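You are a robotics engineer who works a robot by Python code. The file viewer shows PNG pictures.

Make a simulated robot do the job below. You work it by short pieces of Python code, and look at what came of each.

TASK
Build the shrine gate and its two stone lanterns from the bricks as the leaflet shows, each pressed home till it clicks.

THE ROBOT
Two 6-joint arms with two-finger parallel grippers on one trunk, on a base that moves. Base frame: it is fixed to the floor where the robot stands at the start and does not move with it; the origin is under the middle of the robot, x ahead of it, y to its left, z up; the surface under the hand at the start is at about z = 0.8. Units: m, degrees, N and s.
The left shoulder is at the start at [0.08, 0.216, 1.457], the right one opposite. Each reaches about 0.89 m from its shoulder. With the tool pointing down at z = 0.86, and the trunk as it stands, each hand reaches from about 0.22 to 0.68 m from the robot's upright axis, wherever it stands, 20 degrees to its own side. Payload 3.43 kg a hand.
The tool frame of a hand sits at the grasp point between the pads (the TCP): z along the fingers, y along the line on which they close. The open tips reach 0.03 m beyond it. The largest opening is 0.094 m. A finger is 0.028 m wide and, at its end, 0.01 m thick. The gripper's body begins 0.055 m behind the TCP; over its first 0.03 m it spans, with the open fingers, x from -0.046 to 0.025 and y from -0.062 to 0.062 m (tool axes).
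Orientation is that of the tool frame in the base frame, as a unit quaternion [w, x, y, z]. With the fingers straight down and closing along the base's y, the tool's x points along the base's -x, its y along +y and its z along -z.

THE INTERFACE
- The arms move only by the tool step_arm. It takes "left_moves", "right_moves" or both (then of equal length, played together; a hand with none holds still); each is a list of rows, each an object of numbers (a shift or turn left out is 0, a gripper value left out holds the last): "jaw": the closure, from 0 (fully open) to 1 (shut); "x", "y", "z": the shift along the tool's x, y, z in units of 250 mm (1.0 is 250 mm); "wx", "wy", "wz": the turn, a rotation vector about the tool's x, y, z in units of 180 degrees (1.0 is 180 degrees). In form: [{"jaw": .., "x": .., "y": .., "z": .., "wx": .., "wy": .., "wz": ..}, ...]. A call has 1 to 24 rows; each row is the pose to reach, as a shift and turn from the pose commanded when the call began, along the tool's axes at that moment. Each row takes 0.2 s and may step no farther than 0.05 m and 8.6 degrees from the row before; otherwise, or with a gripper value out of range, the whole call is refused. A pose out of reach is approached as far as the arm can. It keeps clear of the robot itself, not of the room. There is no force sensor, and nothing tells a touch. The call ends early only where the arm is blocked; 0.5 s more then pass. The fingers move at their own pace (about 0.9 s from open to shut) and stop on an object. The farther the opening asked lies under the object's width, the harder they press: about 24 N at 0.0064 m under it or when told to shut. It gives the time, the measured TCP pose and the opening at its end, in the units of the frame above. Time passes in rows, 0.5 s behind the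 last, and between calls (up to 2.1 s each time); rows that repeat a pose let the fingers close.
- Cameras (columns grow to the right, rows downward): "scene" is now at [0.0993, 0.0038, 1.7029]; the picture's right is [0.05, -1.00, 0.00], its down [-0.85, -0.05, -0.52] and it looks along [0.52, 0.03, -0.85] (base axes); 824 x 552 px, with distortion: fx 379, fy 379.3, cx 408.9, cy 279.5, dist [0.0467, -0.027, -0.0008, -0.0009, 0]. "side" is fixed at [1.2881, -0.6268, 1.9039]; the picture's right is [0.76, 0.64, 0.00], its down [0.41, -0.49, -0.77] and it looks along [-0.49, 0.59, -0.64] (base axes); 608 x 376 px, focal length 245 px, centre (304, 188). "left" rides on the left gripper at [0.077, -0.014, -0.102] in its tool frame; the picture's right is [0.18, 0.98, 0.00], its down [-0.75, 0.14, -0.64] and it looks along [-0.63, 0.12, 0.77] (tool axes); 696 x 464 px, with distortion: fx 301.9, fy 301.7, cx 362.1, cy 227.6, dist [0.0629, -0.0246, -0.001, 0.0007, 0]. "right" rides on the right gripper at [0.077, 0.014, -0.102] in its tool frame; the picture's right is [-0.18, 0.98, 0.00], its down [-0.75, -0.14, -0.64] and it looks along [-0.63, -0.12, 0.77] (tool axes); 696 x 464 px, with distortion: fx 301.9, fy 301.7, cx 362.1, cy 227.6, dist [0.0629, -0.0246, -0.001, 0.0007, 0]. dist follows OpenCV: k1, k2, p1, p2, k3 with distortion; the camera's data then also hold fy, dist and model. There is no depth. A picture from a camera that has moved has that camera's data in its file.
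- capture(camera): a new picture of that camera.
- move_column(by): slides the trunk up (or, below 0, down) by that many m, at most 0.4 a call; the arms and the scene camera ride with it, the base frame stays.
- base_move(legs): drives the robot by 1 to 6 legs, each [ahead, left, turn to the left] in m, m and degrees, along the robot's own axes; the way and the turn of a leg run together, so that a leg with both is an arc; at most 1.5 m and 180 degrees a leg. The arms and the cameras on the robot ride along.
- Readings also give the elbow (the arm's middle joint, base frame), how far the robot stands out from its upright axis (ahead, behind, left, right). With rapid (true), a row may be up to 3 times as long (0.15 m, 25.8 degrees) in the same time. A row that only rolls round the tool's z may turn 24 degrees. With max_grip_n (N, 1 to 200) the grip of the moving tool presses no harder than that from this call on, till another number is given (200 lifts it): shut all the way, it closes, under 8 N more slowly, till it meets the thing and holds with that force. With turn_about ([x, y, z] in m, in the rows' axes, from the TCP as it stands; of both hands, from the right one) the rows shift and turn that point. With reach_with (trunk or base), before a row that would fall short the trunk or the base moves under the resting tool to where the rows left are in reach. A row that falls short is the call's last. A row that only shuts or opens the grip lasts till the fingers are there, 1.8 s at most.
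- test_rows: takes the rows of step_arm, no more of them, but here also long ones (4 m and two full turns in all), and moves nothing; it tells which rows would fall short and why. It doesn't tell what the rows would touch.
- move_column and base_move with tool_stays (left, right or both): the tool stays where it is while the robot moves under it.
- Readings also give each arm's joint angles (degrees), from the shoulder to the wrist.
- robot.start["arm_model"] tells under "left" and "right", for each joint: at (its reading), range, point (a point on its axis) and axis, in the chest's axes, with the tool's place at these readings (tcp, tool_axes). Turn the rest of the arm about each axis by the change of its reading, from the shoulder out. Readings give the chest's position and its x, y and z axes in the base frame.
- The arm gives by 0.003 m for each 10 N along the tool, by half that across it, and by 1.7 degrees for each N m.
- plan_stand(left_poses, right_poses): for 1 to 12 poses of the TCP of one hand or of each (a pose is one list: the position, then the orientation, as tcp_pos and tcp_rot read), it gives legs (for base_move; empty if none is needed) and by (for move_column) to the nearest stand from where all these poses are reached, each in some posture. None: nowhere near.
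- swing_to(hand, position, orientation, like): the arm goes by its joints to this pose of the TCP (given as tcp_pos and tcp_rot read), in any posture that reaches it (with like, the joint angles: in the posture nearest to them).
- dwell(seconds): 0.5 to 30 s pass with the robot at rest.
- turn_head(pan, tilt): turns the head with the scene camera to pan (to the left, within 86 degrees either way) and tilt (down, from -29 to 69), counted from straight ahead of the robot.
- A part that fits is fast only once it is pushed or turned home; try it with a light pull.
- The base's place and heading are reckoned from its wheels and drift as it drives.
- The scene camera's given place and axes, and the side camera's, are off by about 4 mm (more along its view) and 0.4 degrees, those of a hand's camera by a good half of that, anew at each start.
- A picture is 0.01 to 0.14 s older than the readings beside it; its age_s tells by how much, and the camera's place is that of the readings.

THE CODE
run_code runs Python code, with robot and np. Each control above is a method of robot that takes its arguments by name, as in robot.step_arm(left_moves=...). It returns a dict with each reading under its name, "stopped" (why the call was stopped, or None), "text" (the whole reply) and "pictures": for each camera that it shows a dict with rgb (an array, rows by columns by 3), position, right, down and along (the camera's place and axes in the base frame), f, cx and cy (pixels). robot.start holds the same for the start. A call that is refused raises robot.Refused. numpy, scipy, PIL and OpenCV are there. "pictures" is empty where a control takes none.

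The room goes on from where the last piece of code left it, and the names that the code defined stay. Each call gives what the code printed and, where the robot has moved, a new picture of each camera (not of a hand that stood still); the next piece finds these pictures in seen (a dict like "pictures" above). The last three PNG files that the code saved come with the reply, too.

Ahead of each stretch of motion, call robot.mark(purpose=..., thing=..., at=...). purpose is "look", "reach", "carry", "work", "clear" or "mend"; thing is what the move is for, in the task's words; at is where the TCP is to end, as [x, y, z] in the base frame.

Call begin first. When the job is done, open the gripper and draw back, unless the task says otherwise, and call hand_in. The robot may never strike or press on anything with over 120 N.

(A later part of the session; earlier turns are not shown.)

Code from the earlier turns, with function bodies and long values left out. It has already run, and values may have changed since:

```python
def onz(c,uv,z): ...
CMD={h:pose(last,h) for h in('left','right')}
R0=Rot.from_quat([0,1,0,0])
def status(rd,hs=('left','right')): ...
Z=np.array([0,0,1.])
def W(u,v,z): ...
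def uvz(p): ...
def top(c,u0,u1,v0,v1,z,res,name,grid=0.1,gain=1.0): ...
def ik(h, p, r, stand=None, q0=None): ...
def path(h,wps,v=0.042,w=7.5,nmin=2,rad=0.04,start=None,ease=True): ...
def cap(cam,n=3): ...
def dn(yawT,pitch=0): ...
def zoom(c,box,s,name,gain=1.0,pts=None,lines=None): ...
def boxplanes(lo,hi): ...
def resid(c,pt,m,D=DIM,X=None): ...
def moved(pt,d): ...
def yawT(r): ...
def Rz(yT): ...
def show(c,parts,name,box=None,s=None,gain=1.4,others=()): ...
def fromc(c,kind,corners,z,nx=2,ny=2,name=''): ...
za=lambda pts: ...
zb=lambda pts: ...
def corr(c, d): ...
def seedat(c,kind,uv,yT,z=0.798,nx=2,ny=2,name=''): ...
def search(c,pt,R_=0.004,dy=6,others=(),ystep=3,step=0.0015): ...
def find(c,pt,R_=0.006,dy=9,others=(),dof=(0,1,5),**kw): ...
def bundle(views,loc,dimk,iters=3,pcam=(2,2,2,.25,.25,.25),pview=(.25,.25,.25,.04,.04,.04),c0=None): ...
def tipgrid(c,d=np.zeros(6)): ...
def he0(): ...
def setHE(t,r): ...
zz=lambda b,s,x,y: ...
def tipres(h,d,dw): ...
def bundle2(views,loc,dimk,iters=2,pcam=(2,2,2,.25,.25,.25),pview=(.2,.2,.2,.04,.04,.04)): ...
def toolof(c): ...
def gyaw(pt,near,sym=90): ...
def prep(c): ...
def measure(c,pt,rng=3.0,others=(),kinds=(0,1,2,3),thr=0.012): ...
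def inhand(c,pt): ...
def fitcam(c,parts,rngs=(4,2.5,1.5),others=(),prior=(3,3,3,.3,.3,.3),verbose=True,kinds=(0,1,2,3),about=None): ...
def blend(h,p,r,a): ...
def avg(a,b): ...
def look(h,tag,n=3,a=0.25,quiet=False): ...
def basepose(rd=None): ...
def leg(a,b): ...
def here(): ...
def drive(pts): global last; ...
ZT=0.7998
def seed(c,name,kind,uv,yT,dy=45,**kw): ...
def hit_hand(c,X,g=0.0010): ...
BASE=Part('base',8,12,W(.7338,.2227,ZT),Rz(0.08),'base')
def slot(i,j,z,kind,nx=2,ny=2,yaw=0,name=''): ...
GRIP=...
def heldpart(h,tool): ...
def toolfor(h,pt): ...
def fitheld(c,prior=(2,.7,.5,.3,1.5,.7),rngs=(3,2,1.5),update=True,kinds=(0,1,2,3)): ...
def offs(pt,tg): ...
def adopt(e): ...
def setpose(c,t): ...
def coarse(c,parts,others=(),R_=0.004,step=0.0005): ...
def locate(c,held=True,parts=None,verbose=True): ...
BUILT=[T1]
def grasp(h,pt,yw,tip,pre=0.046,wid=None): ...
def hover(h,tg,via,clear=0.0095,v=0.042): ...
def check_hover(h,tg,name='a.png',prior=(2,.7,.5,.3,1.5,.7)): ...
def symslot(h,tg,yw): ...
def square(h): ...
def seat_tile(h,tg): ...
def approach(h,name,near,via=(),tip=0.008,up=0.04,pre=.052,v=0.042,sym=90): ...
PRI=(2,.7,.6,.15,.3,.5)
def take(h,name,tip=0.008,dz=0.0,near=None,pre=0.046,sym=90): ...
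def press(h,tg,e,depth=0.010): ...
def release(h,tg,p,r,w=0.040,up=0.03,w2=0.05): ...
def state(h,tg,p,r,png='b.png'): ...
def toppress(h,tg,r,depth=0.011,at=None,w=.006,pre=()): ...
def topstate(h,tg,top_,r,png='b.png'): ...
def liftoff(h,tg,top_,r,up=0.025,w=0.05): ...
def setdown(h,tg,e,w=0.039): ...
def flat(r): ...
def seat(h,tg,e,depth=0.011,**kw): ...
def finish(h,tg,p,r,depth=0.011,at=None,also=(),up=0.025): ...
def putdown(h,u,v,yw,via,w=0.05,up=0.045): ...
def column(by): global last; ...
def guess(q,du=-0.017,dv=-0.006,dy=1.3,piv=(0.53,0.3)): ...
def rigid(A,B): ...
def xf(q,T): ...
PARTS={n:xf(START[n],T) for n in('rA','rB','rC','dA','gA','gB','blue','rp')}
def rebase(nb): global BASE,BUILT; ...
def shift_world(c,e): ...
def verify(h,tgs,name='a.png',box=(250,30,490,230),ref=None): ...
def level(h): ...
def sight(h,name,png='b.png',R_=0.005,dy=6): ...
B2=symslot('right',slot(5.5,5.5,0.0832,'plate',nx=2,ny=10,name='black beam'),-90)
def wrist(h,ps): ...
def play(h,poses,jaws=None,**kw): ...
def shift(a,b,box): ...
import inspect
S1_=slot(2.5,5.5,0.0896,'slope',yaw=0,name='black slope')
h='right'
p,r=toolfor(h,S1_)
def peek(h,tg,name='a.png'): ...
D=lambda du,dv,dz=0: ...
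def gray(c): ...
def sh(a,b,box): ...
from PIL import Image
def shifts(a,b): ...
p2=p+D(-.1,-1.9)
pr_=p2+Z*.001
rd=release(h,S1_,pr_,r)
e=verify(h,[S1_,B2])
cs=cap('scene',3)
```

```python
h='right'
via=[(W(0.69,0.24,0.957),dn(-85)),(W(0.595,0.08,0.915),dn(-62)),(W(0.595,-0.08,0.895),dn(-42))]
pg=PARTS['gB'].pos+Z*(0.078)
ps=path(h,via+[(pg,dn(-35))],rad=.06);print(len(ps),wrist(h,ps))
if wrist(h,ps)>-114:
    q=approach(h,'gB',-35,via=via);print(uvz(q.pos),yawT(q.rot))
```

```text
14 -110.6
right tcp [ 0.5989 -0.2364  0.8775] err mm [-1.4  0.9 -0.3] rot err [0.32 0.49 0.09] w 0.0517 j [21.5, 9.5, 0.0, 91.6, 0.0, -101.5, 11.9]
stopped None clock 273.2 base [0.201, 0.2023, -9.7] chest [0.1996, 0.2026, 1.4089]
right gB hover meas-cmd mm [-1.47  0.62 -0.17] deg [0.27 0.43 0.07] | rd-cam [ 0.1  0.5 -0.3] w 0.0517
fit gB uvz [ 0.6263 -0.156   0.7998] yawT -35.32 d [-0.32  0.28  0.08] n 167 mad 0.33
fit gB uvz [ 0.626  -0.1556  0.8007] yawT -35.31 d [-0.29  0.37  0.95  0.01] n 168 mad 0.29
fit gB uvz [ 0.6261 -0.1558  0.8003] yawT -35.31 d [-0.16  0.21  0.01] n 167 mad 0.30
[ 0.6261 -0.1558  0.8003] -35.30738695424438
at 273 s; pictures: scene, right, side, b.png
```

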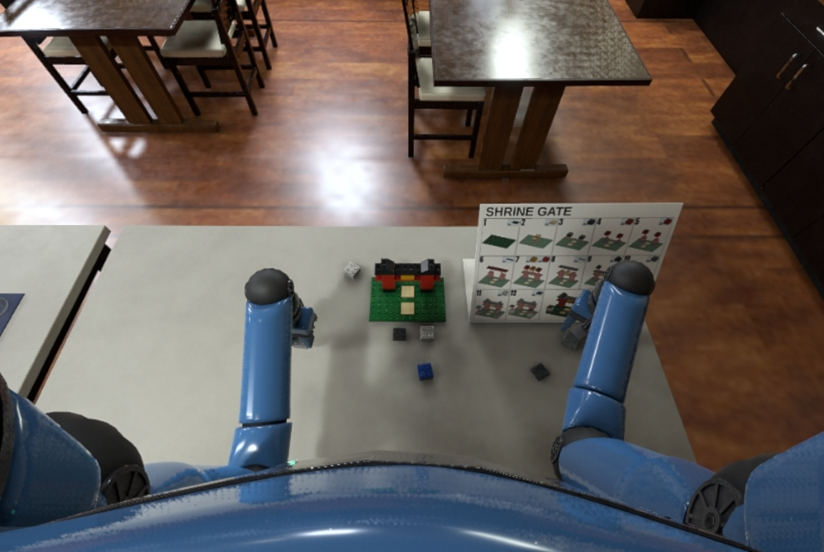

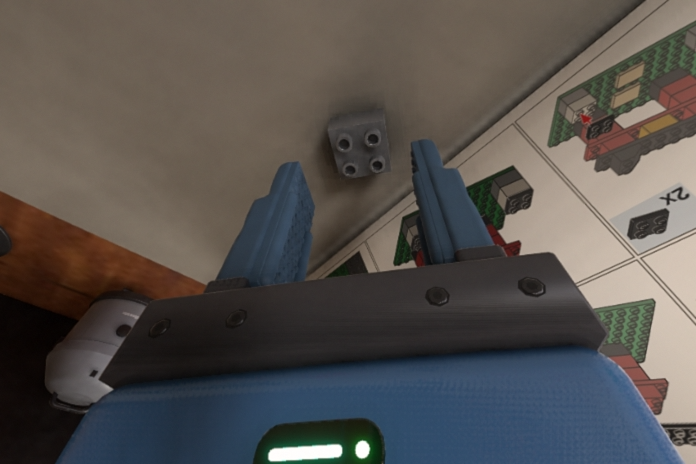

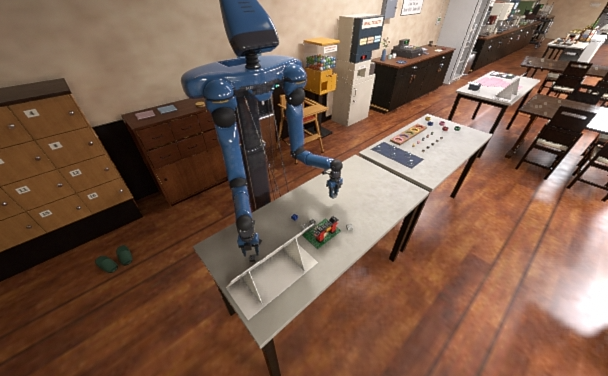

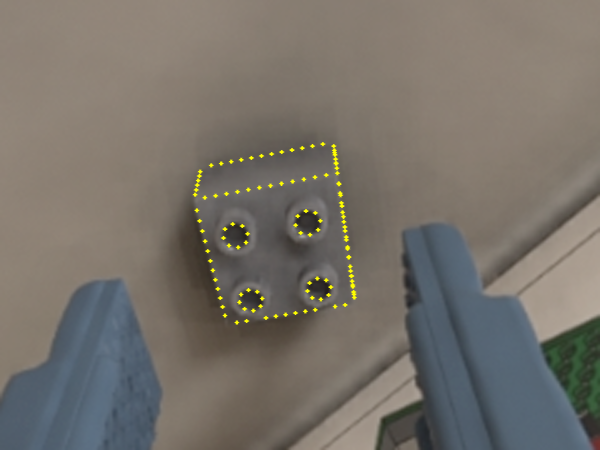

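```python
c=take('right','gB')
h='left'
G1=symslot(h,slot(0.5,0.5,0,'brick',name='grey brick'),0)
print(uvz(toolfor(h,G1)[0]),yawT(toolfor(h,G1)[1]*R0.inv()))
rd=hover(h,G1,[])
e=check_hover(h,G1,prior=PRI)
```

```text
grip width 0.0307 stopped None
held gB d [-0.37  0.28  0.82 -0.04  0.01  0.47] t mm [-0.37  0.38 38.82] n 128 mad 0.28
[0.6829 0.3152 0.8445] 1.0218591537845896
left tcp [0.7188 0.225  0.8539] err mm [ 0.6  1.6 -0.1] rot err [-0.03  0.    0.05] w 0.0306 j [-14.2, 14.0, 0.0, 81.3, 0.0, -95.5, 17.1]
stopped None clock 277.0 base [0.201, 0.2023, -9.7] chest [0.1994, 0.2033, 1.4089]
left grey brick hover meas-cmd mm [1.13 1.35 0.34] deg [0.03 0.04 0.01] | rd-cam [-1.1  0.6 -0.8] w 0.0306
cam corr [-0.63  0.26  1.32  0.18  0.05  0.2 ] n 1401 mad 0.20
vision-cmd mm(u,v,z) [0.83 0.37 1.32] deg [0.18 0.05 0.2 ]
held gA d [-0.42  0.07 -0.08  0.02 -0.1  -0.11] t mm [-1.74 -0.05 38.18] n 123 mad 0.25
off target mm(u,v,z) [ 1.45  0.91 10.97] deg [ 0.16 -0.04  0.31]
at 277 s; pictures: scene, right, left, side, a.png
```

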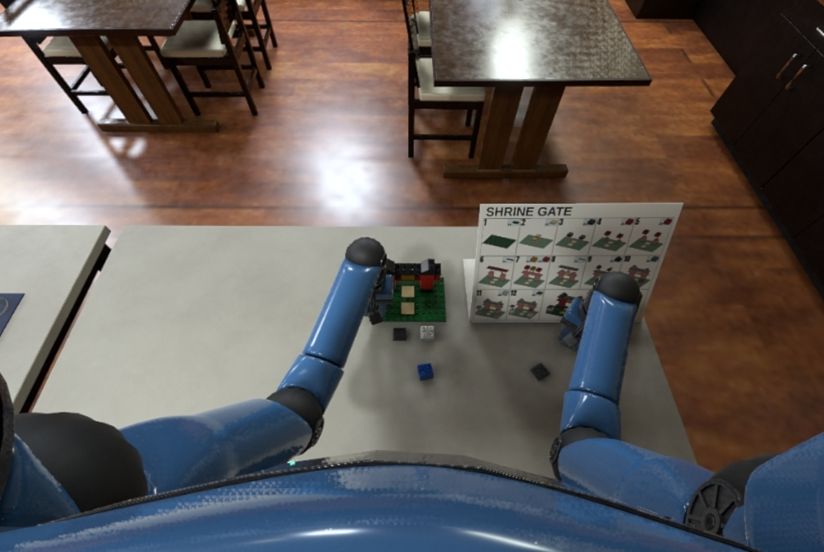

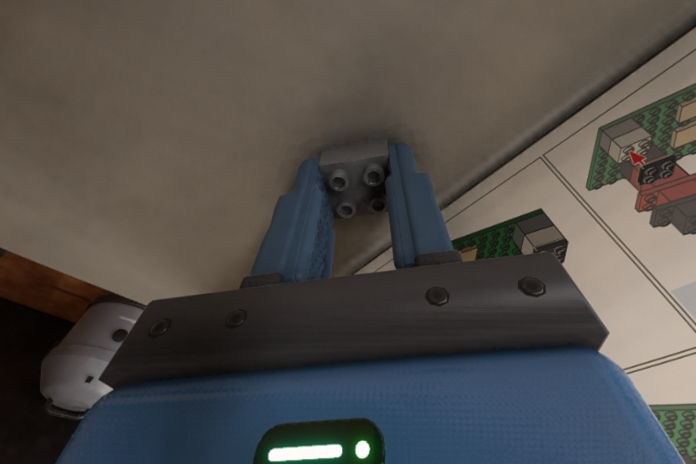

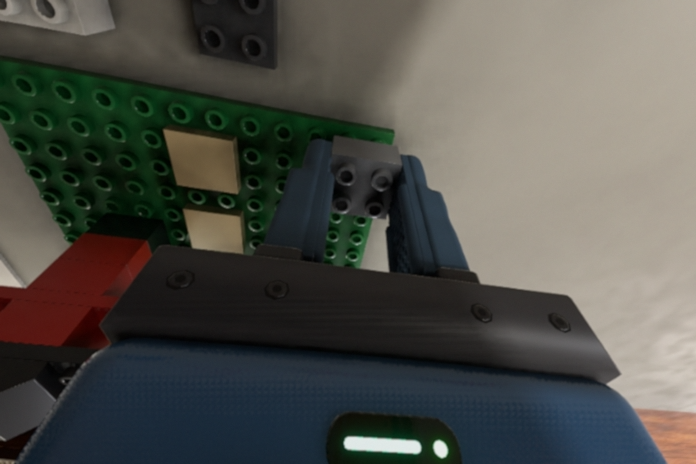

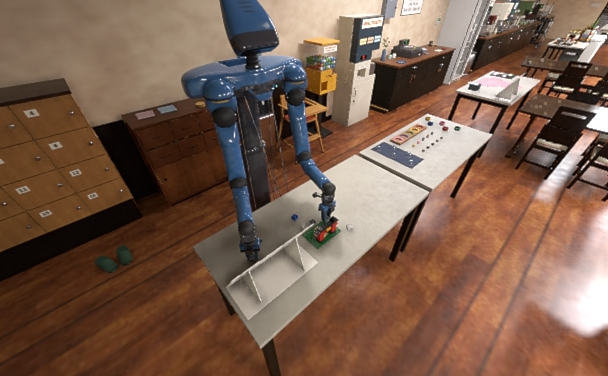

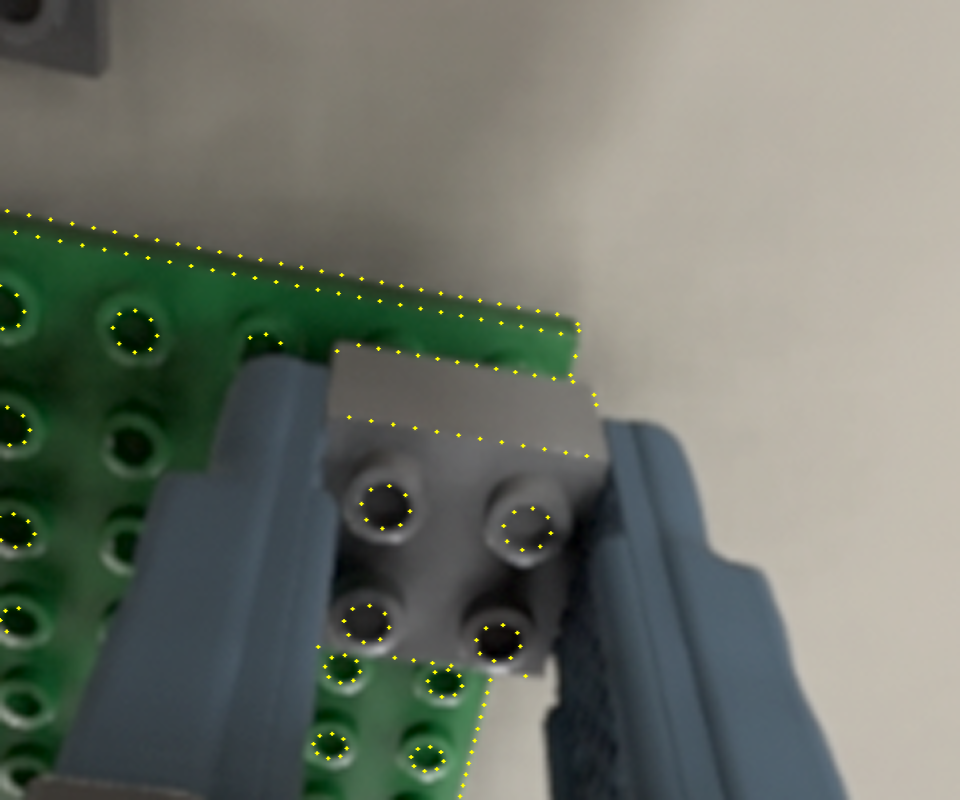

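```python
e=seat(h,G1,e)
```

```text
vision-cmd [-0.7   0.06 -0.67]
set: height only 3.01; free off target mm(u,v,z) [ 0.12 -0.06  2.77] deg [0.   0.   0.48]
left tcp [0.7175 0.2244 0.8598] err mm [-1.9  1.3 10.9] rot err [-0.02 -0.34 -0.2 ] w 0.0055 j [-14.2, 13.8, 0.0, 82.2, -0.1, -95.7, 17.1]
stopped None clock 281.4 base [0.2009, 0.2024, -9.7] chest [0.1962, 0.2023, 1.4096]
tips vs home top mm [-0.63  0.33  0.88] deg [ 0.12 -0.39 -0.  ] give mm 11.9
vision-cmd [-0.56  0.23 -1.31]
grey brick height only: -0.02 mm; free: off target mm(u,v,z) [-0.21 -0.22  0.52] deg [0.   0.   0.41]
at 283 s; pictures: scene, left, side, b.png, a.png
```

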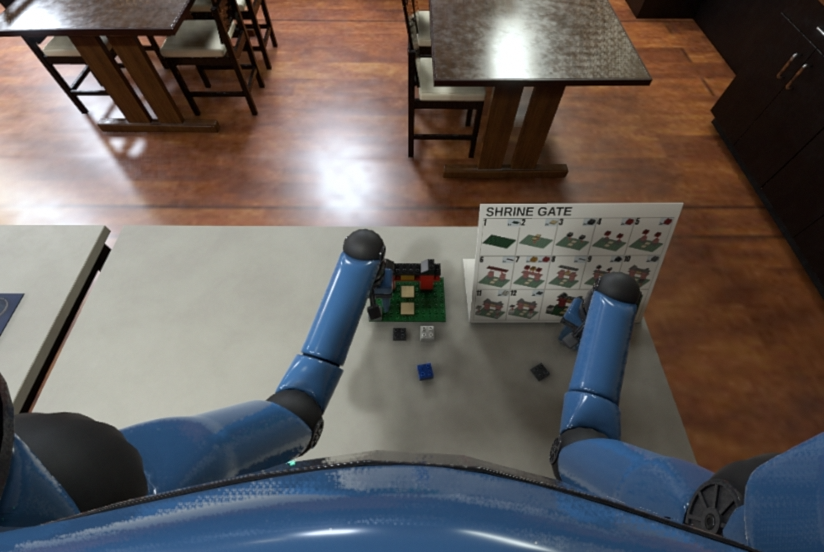

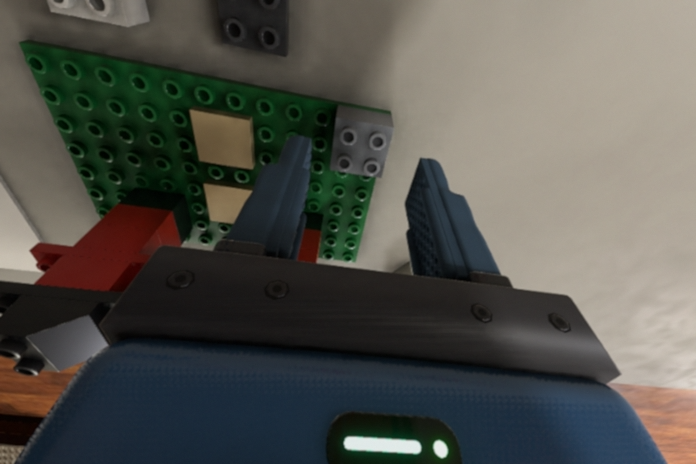

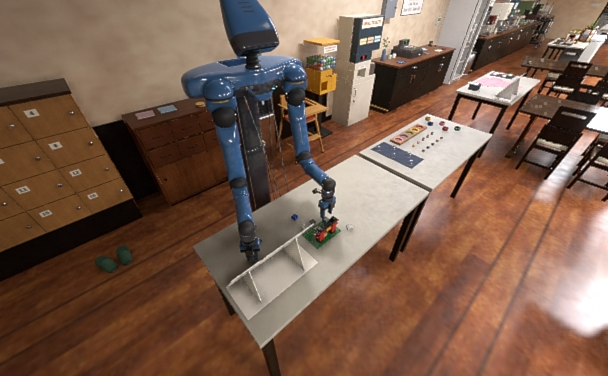

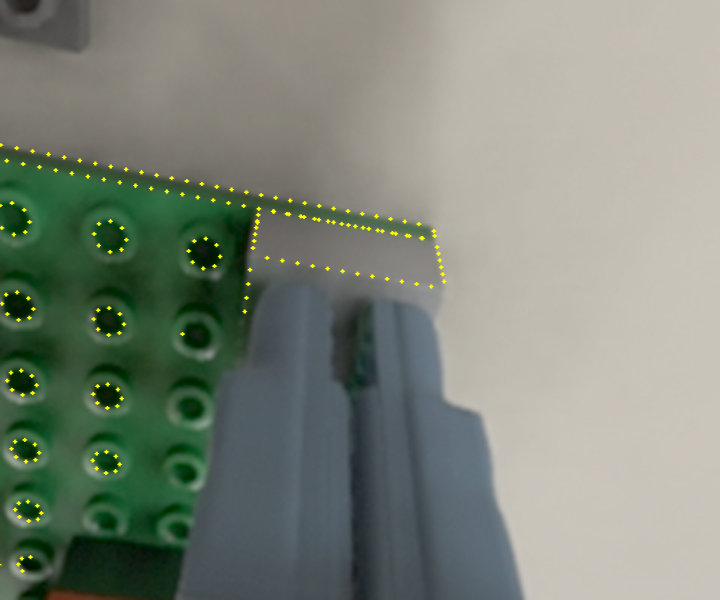

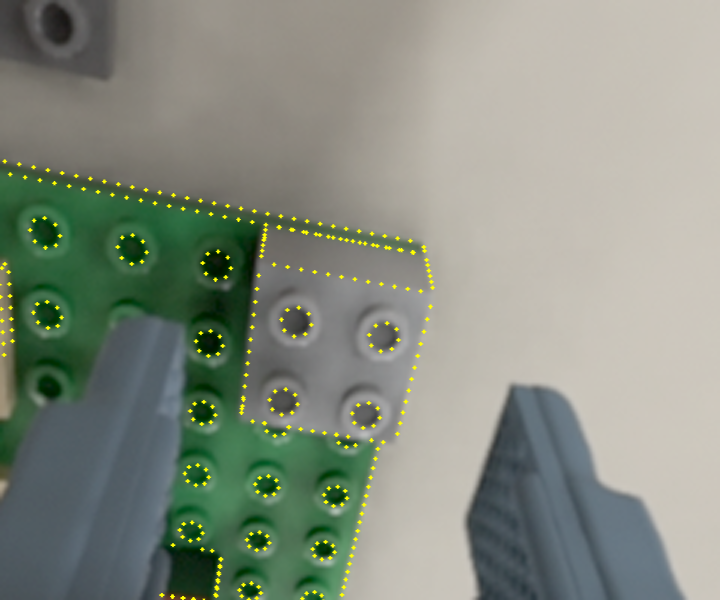

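```python
h='left'
via=[(W(0.715,0.385,0.888),dn(-15))]
pg=PARTS['wA'].pos+Z*(0.078)
ps=path(h,via+[(pg,dn(-32))],rad=.06);print(len(ps),wrist(h,ps),ik(h,pg-Z*.04,dn(-32))[:2])
q=approach(h,'wA',-32,via=via);print(uvz(q.pos),yawT(q.rot))
cn=B2.w([0.016,0.08,0]) if abs(uvz(B2.w([0.016,0.08,0]))[1]-0.316)<.01 else B2.w([-0.016,-0.08,0])
print(uvz(cn),dn(gyaw(q,-32)).inv().apply(cn-q.pos))
```

```text
6 -100.4 (array([ -3.7,  37.9,   0. ,  39.6,   0. , -77.5, -26.1]), 0.0)
left tcp [0.8544 0.2751 0.8767] err mm [-0.3  1.8 -1.1] rot err [-0.36  0.01  0.  ] w 0.0521 j [-3.7, 35.2, 0.0, 51.9, 0.4, -87.0, -26.4]
stopped None clock 284.2 base [0.201, 0.2023, -9.7] chest [0.1995, 0.2011, 1.4104]
left wA hover meas-cmd mm [-0.11  1.05 -1.15] deg [-0.43 -0.03  0.02] | rd-cam [-0.3  1.5  0.1] w 0.0521
fit wA uvz [0.8114 0.3858 0.7998] yawT -31.95 d [0.34 0.27 0.07] n 179 mad 0.21
fit wA uvz [0.8111 0.3859 0.8004] yawT -31.94 d [-0.25  0.15  0.65  0.01] n 179 mad 0.15
fit wA uvz [0.8111 0.3859 0.8006] yawT -31.94 d [-0.29  0.18  0.01] n 179 mad 0.15
[0.8111 0.3859 0.8006] -31.94270121295031
[0.7801 0.3171 0.8894] [-0.0101 -0.0748 -0.0888]
at 284 s; pictures: scene, left, side, b.png
```

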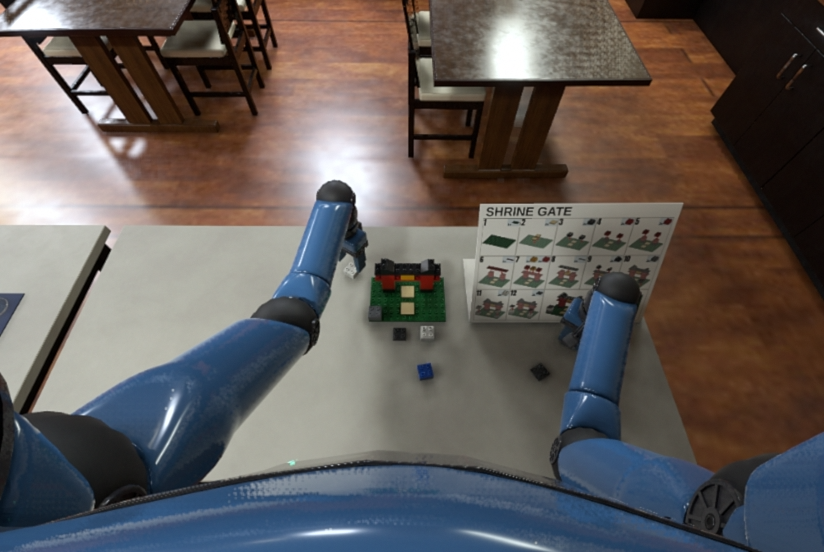

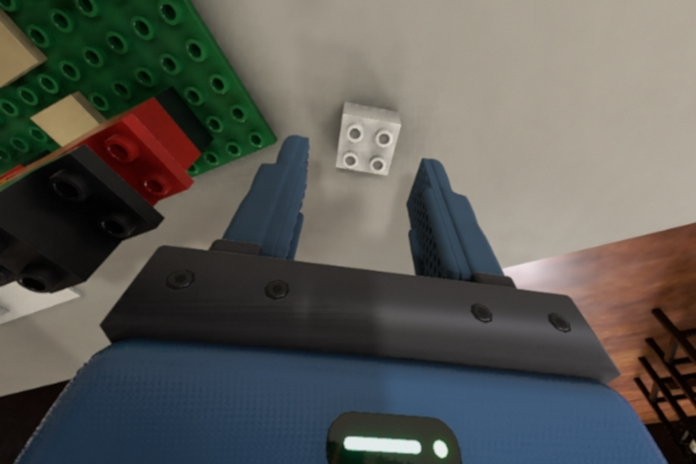

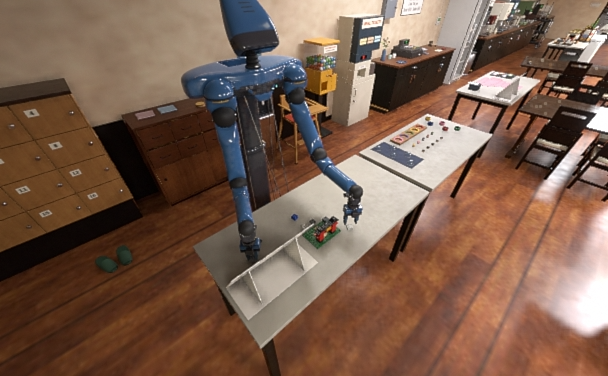

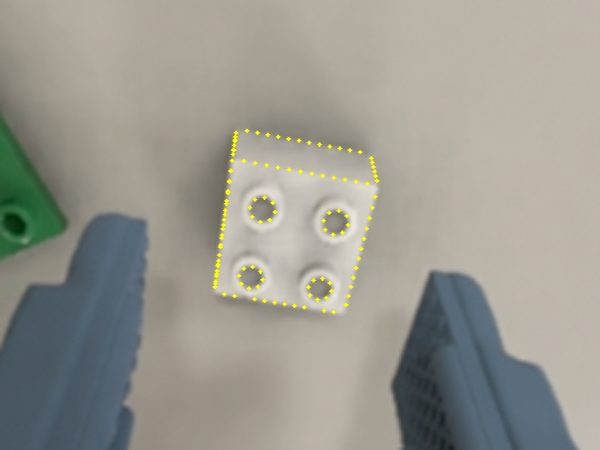

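```python
c=take('left','wA')
h='right'
G2=symslot(h,slot(10.5,0.5,0,'brick',name='grey brick'),0)
print(uvz(toolfor(h,G2)[0]),yawT(toolfor(h,G2)[1]*R0.inv()))
p0,r0=CMD[h]
rd=hover(h,G2,[(p0+Z*.045+W(-0.008,0,0),r0),(W(0.63,0.10,0.885),dn(-2))])
e=check_hover(h,G2,prior=PRI)
```

```text
grip width 0.0306 stopped None
held wA d [-0.08 -0.02  0.44 -0.02 -0.29  0.28] t mm [-0.08 -0.12 38.44] n 132 mad 0.25
[0.6869 0.1548 0.845 ] 1.6288485384481248
right tcp [0.7001 0.0654 0.8541] err mm [-1.2  1.6 -0.4] rot err [-0.08  0.01 -0.09] w 0.0307 j [-20.4, 17.9, 0.0, 75.7, -0.1, -93.6, 17.0]
stopped None clock 288.8 base [0.201, 0.2023, -9.7] chest [0.1993, 0.2006, 1.4104]
right grey brick hover meas-cmd mm [-0.89  0.76 -0.91] deg [-0.11  0.03 -0.09] | rd-cam [-0.6  1.7  1. ] w 0.0307
cam corr [ 0.37 -0.1   0.22  0.    0.08  0.15] n 1424 mad 0.22
vision-cmd mm(u,v,z) [ 0.94 -0.48  0.22] deg [0.   0.08 0.15]
held gB d [-0.6  -0.19  0.68 -0.02 -0.16 -0.06] t mm [-0.97  0.19 39.5 ] n 129 mad 0.25
off target mm(u,v,z) [ 1.24 -0.54  8.82] deg [-0.02 -0.08  0.18]
at 289 s; pictures: scene, right, left, side, a.png
```

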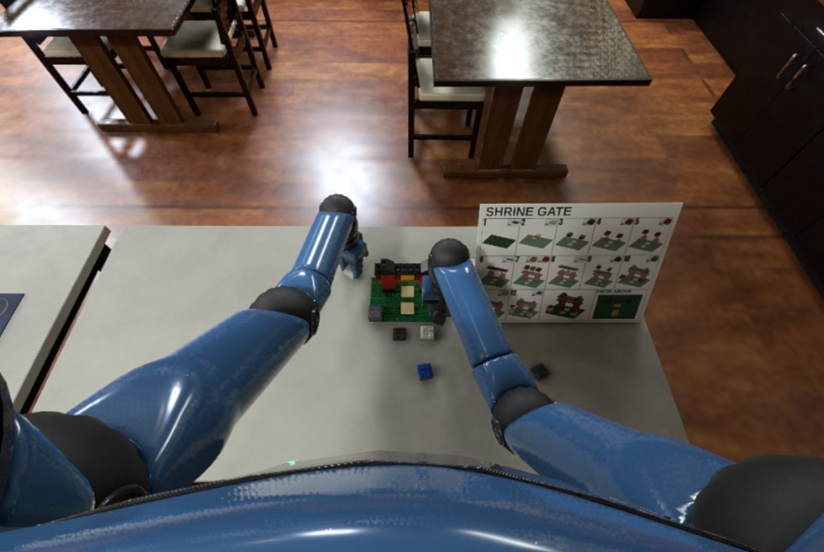

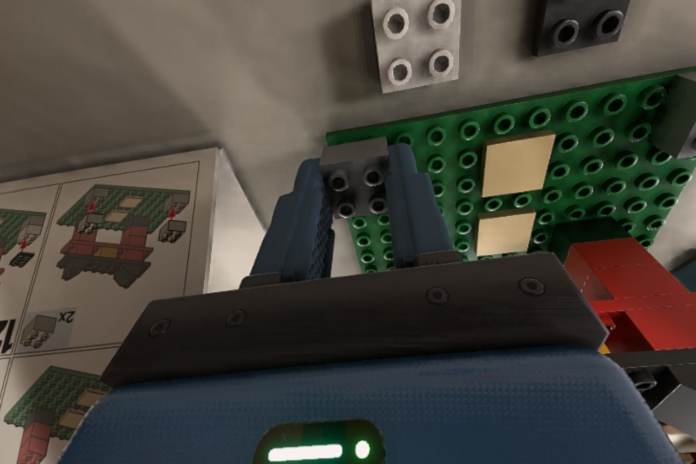

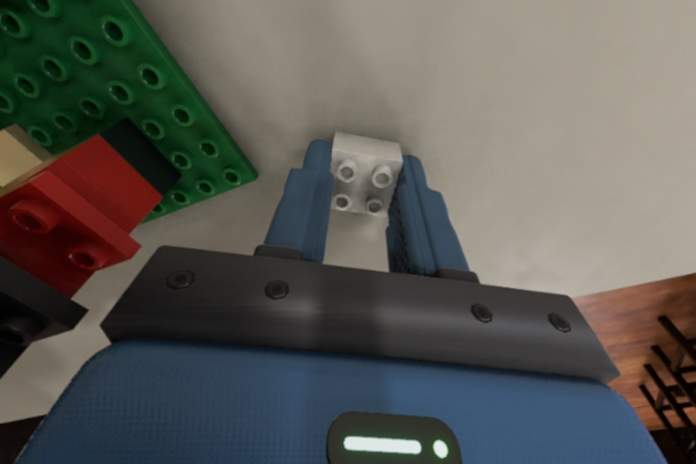

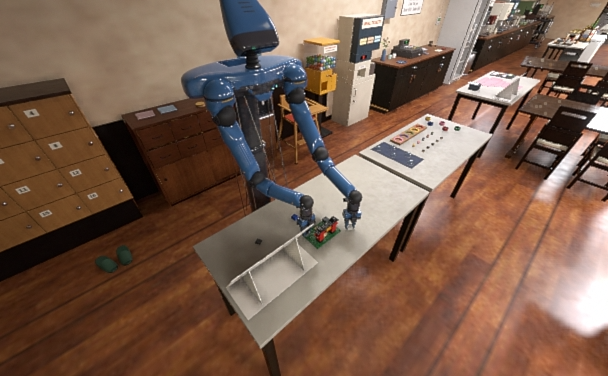

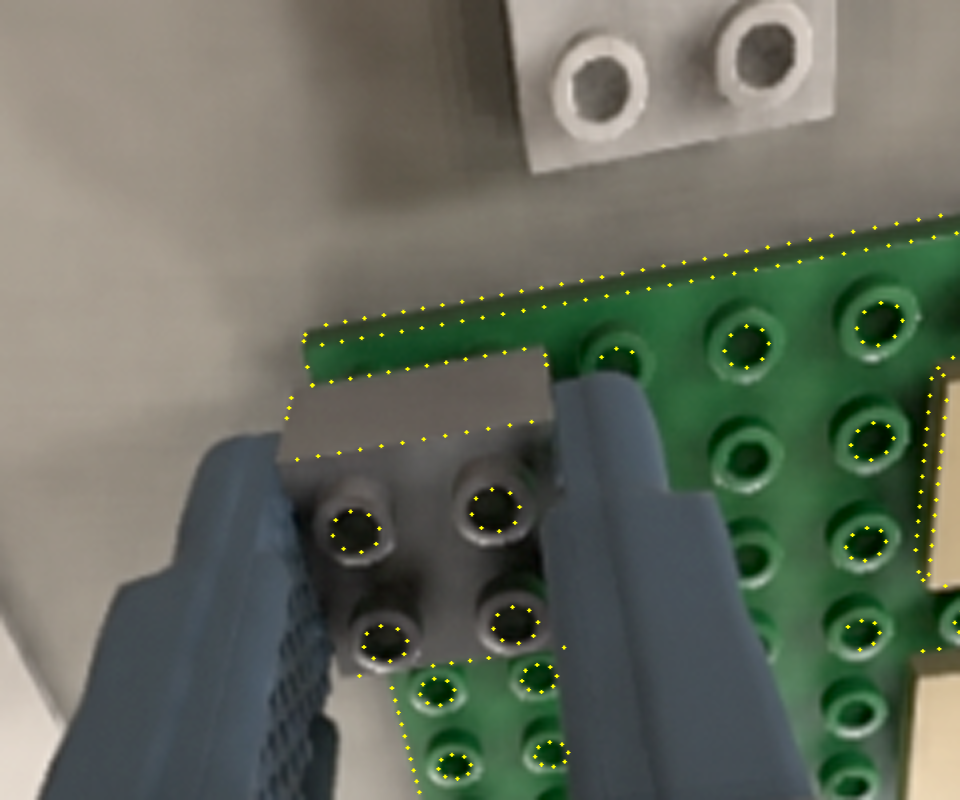

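```python
GRIP[h]['t']=np.array([-0.00075,0.00022,0.0391])
e=seat(h,G2,e)
```

```text
vision-cmd [-0.07 -0.01  0.1 ]
set: height only 3.29; free off target mm(u,v,z) [-0.23  0.11  3.66] deg [ 0.    0.   -0.02]
right tcp [0.7    0.0652 0.8596] err mm [-1.7  1.1 10.7] rot err [-0.01 -0.11 -0.2 ] w 0.005 j [-20.4, 18.2, 0.0, 75.9, -0.1, -94.2, 17.5]
stopped None clock 292.9 base [0.2008, 0.2022, -9.7] chest [0.1962, 0.2012, 1.41]
tips vs home top mm [-0.91  0.03  0.37] deg [-0.15 -0.11 -0.26] give mm 11.4
vision-cmd [-1.11  0.    0.31]
grey brick height only: 0.16 mm; free: off target mm(u,v,z) [-0.17  0.22  0.64] deg [ 0.    0.   -0.05]
at 294 s; pictures: scene, right, side, b.png, a.png
```

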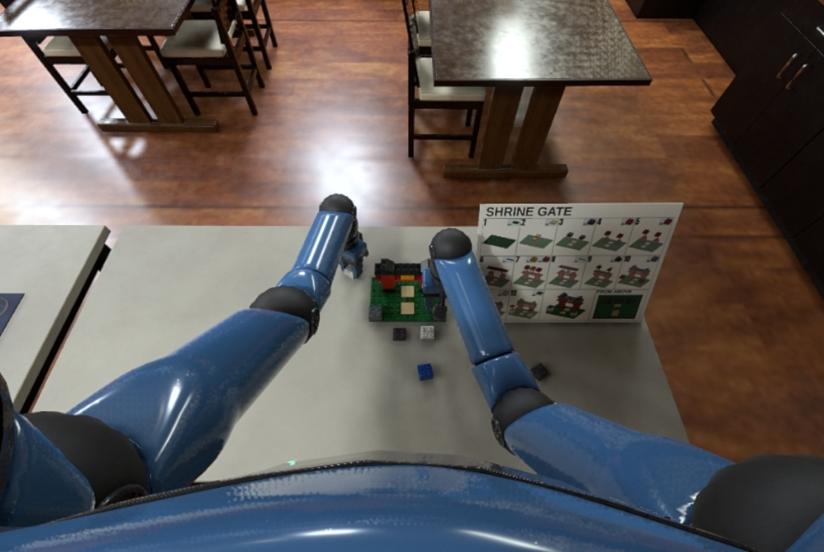

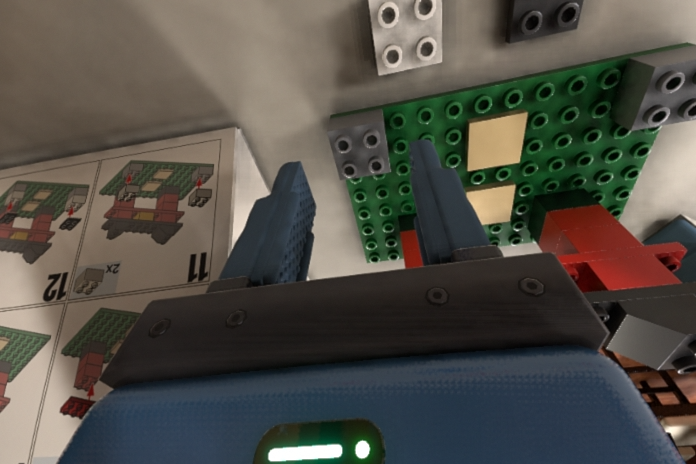

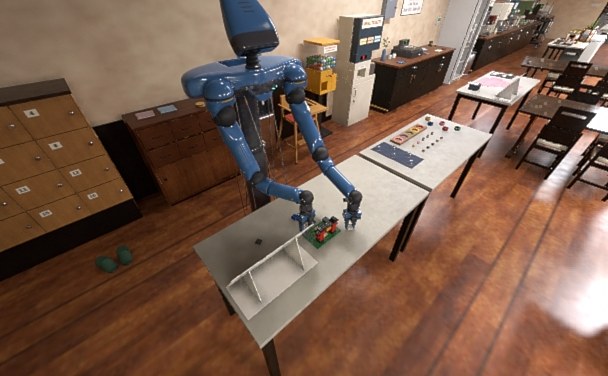

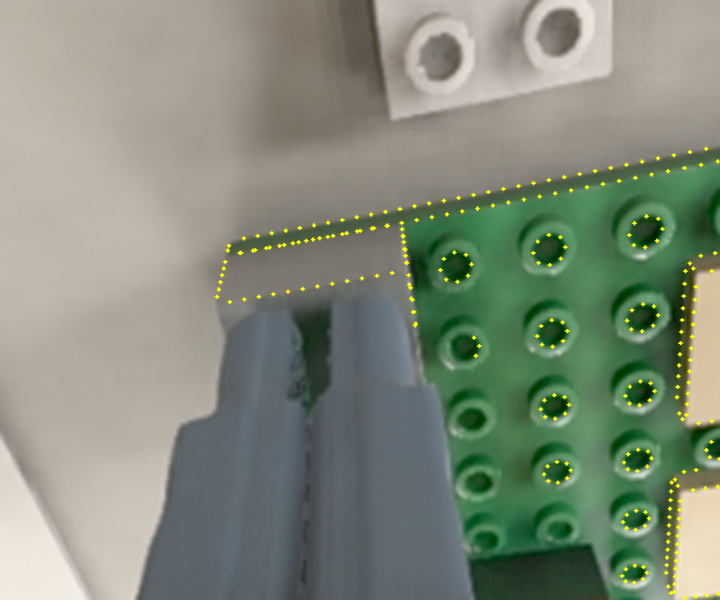

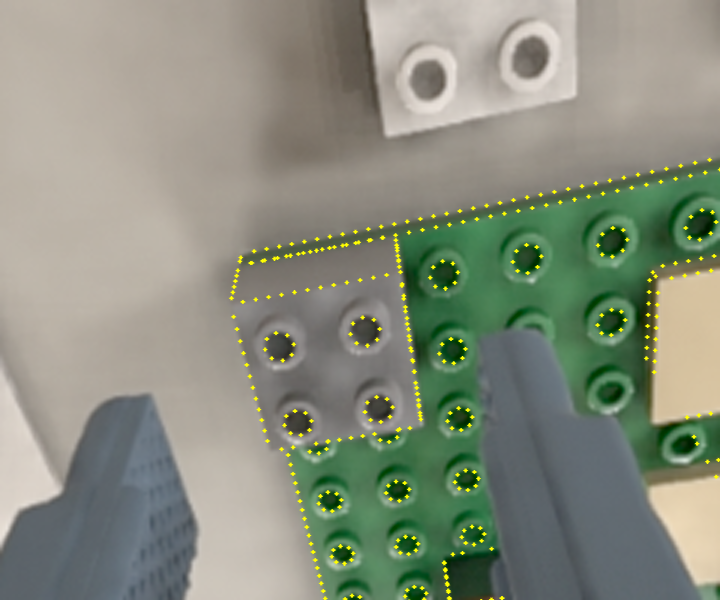

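```python
c8=cap('right',8);e8=dict(e);e8['rgb']=c8['rgb']
a=zoom(e8,(530,185,696,400),5,None,gain=2.2)
show(e8,[BASE]+BUILT,'b.png',box=(530,185,696,400),s=5,gain=2.2)
Image.fromarray(a).save('a.png')
```

```text
at 294 s; pictures: b.png, a.png
```

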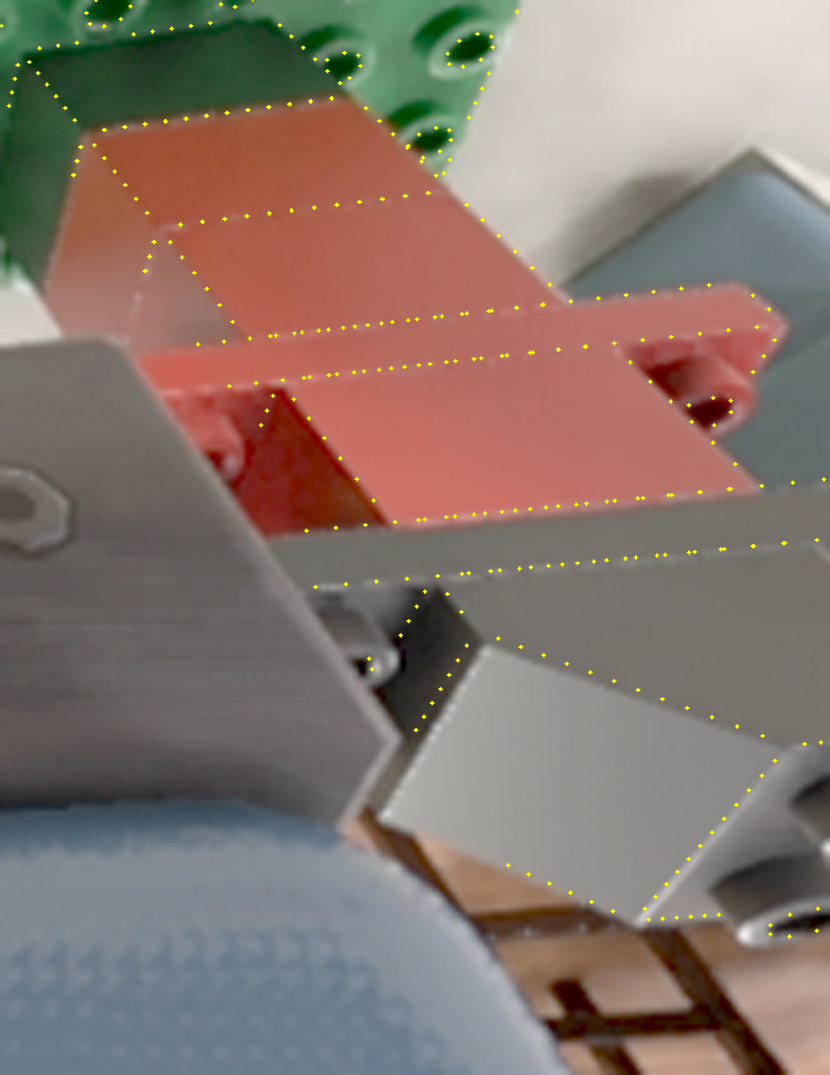

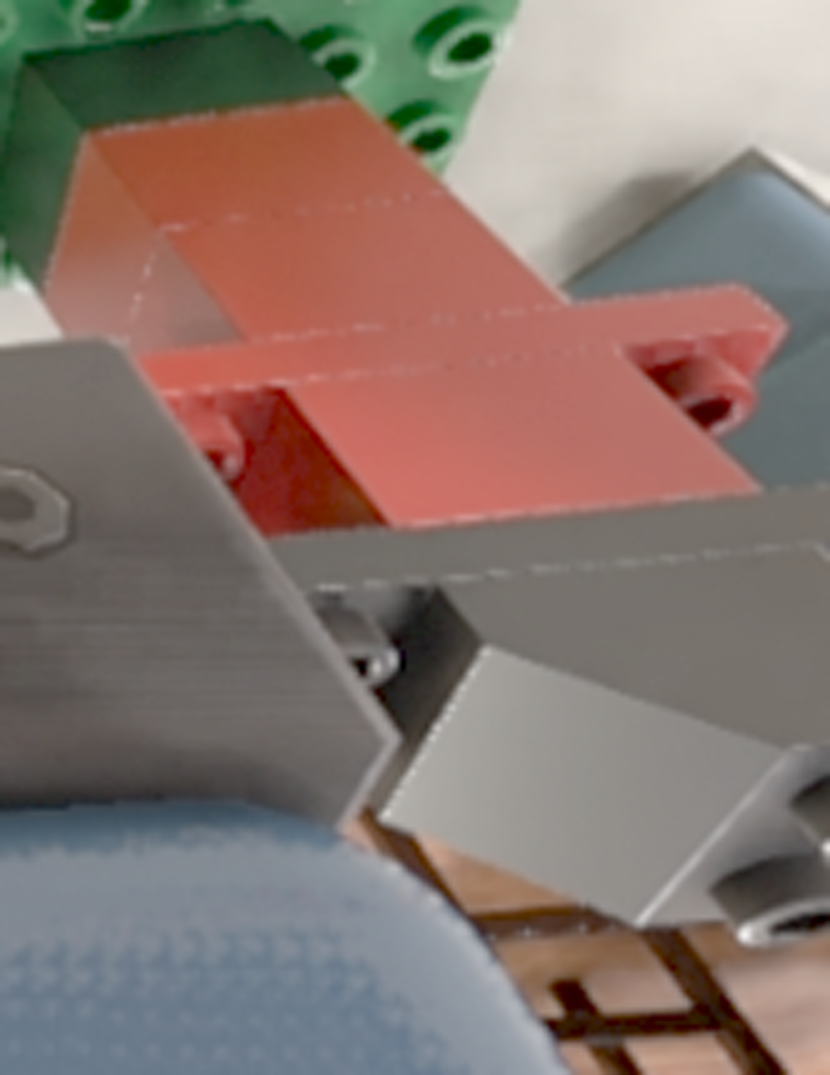

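```python
h='right'
q=approach(h,'wB',0);print(uvz(q.pos),yawT(q.rot))
assert np.linalg.norm(uvz(q.pos)[:2]-[0.6347,0.1842])<0.006
c=take(h,'wB')
W2=symslot(h,slot(10.5,0.5,0.0192,'brick',name='white brick'),0)
p0,r0=CMD[h]
rd=hover(h,W2,[(p0+Z*.055,r0)])
e=check_hover(h,W2,prior=PRI)
```

```text
right tcp [0.6522 0.101  0.8791] err mm [-1.1  1.2  1.3] rot err [-0.23  0.01 -0.1 ] w 0.0523 j [-26.4, 11.5, 0.0, 89.0, -0.2, -100.5, 23.5]
stopped None clock 295.5 base [0.201, 0.2023, -9.7] chest [0.2006, 0.2014, 1.4108]
right wB hover meas-cmd mm [-0.7   0.74  0.62] deg [-0.26  0.   -0.05] | rd-cam [-0.7  1.   1.4] w 0.0523
fit wB uvz [0.6341 0.1869 0.7998] yawT 1.06 d [-0.04 -0.16 -0.  ] n 165 mad 0.20
fit wB uvz [0.6341 0.1869 0.7998] yawT 1.09 d [ 0.01 -0.01 -0.02  0.04] n 165 mad 0.19
fit wB uvz [0.6342 0.1869 0.7996] yawT 1.11 d [ 0.1  -0.04  0.05] n 165 mad 0.21
[0.6342 0.1869 0.7996] 1.110496695314822
grip width 0.0305 stopped None
held wB d [ 0.47  0.13 -0.15  0.01 -0.18  0.11] t mm [ 0.47  0.23 37.85] n 132 mad 0.26
right tcp [0.7026 0.0637 0.8725] err mm [ 0.5 -0.1 -0.2] rot err [ 0.12  0.03 -0.31] w 0.0305 j [-20.2, 18.1, 0.0, 78.7, 0.1, -96.8, 17.3]
stopped None clock 299.2 base [0.201, 0.2023, -9.7] chest [0.2002, 0.2015, 1.4108]
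right white brick hover meas-cmd mm [ 0.71  0.41 -0.63] deg [ 0.11 -0.   -0.27] | rd-cam [-0.4 -1.1  0.8] w 0.0305
cam corr [-0.58 -0.4   0.37  0.13  0.01 -0.26] n 1766 mad 0.21
vision-cmd mm(u,v,z) [ 1.03 -0.77  0.37] deg [ 0.13  0.01 -0.26]
held wB d [-0.29 -0.05  0.11 -0.   -0.16 -0.1 ] t mm [ 0.18  0.18 37.96] n 135 mad 0.25
off target mm(u,v,z) [ 1.46 -0.62  9.6 ] deg [ 0.14 -0.15 -0.22]
at 299 s; pictures: scene, right, side, b.png, a.png
```

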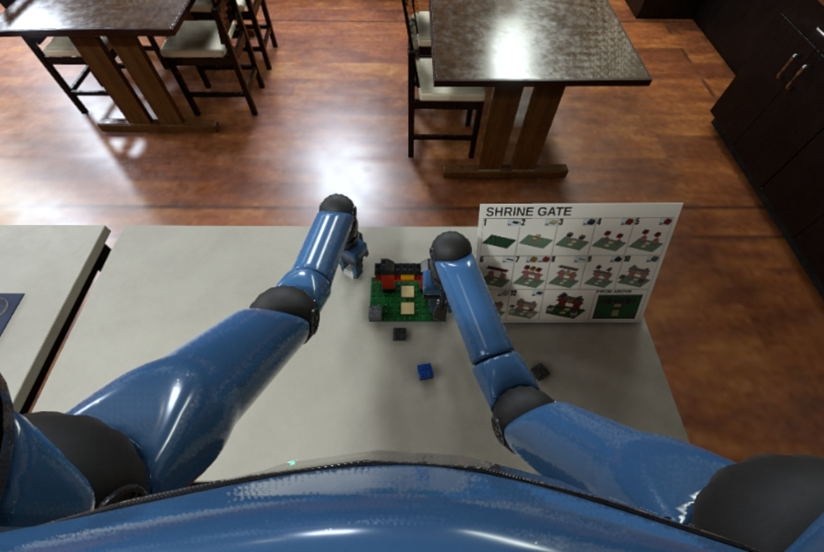

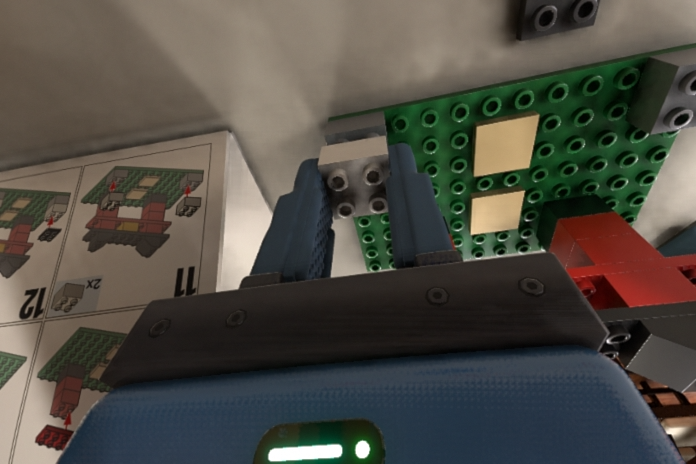

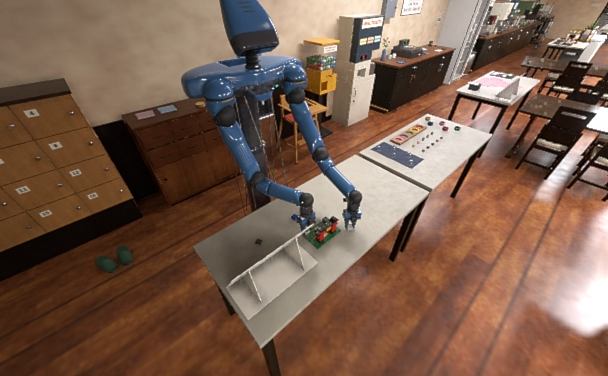

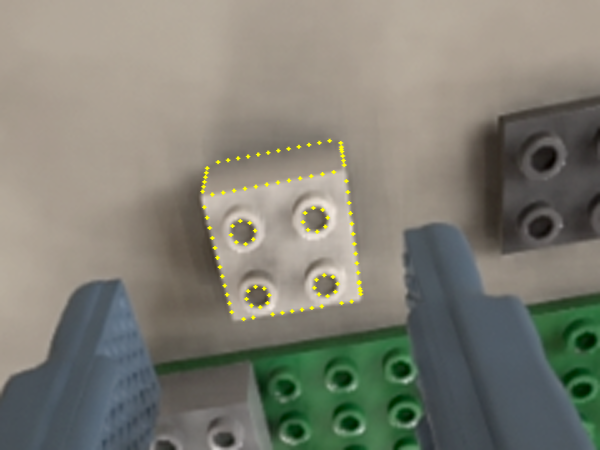

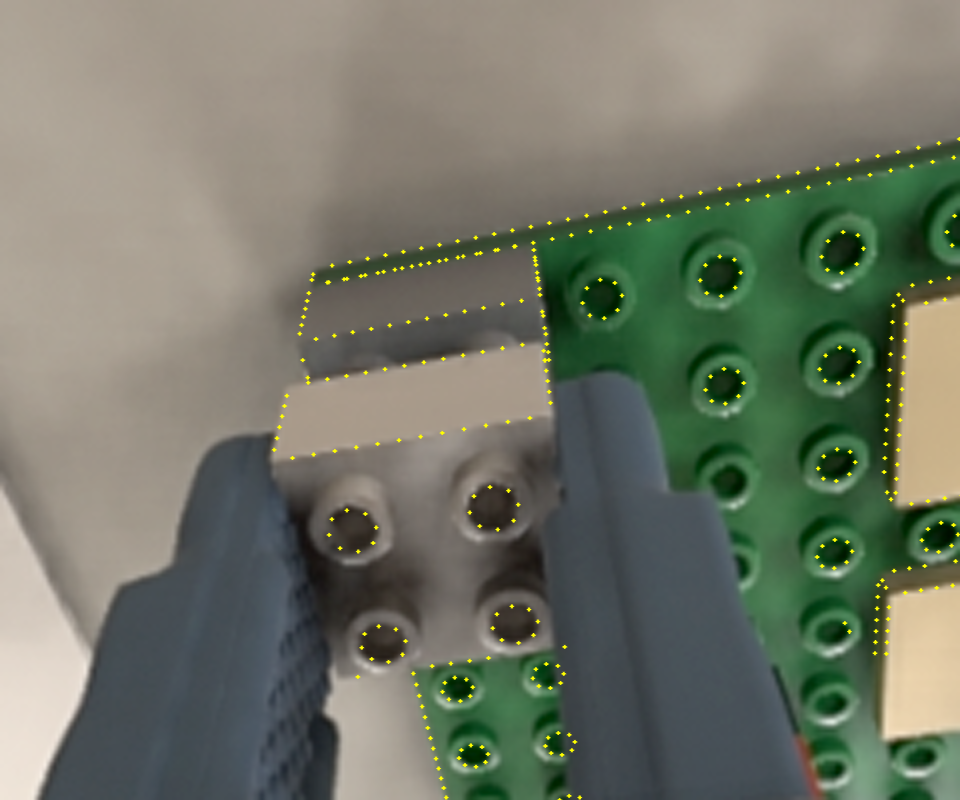

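```python
e=seat(h,W2,e)
```

```text
vision-cmd [ 0.21  0.08 -0.56]
set: height only 3.05; free off target mm(u,v,z) [-0.07  0.17  3.24] deg [0.   0.   0.17]
right tcp [0.7008 0.0656 0.8794] err mm [-0.9  1.5 11.3] rot err [-0.03 -0.46  0.38] w 0.0051 j [-20.4, 18.1, 0.0, 79.5, -0.1, -97.4, 17.0]
stopped None clock 303.3 base [0.2009, 0.2022, -9.7] chest [0.1968, 0.2013, 1.4104]
tips vs home top mm [0.12 0.01 0.29] deg [-0.04 -0.35  0.43] give mm 11.3
vision-cmd [-1.08  0.84  0.19]
white brick height only: -0.02 mm; free: off target mm(u,v,z) [-0.11  0.23  0.25] deg [0.   0.   0.07]
at 304 s; pictures: scene, right, side, b.png, a.png
```

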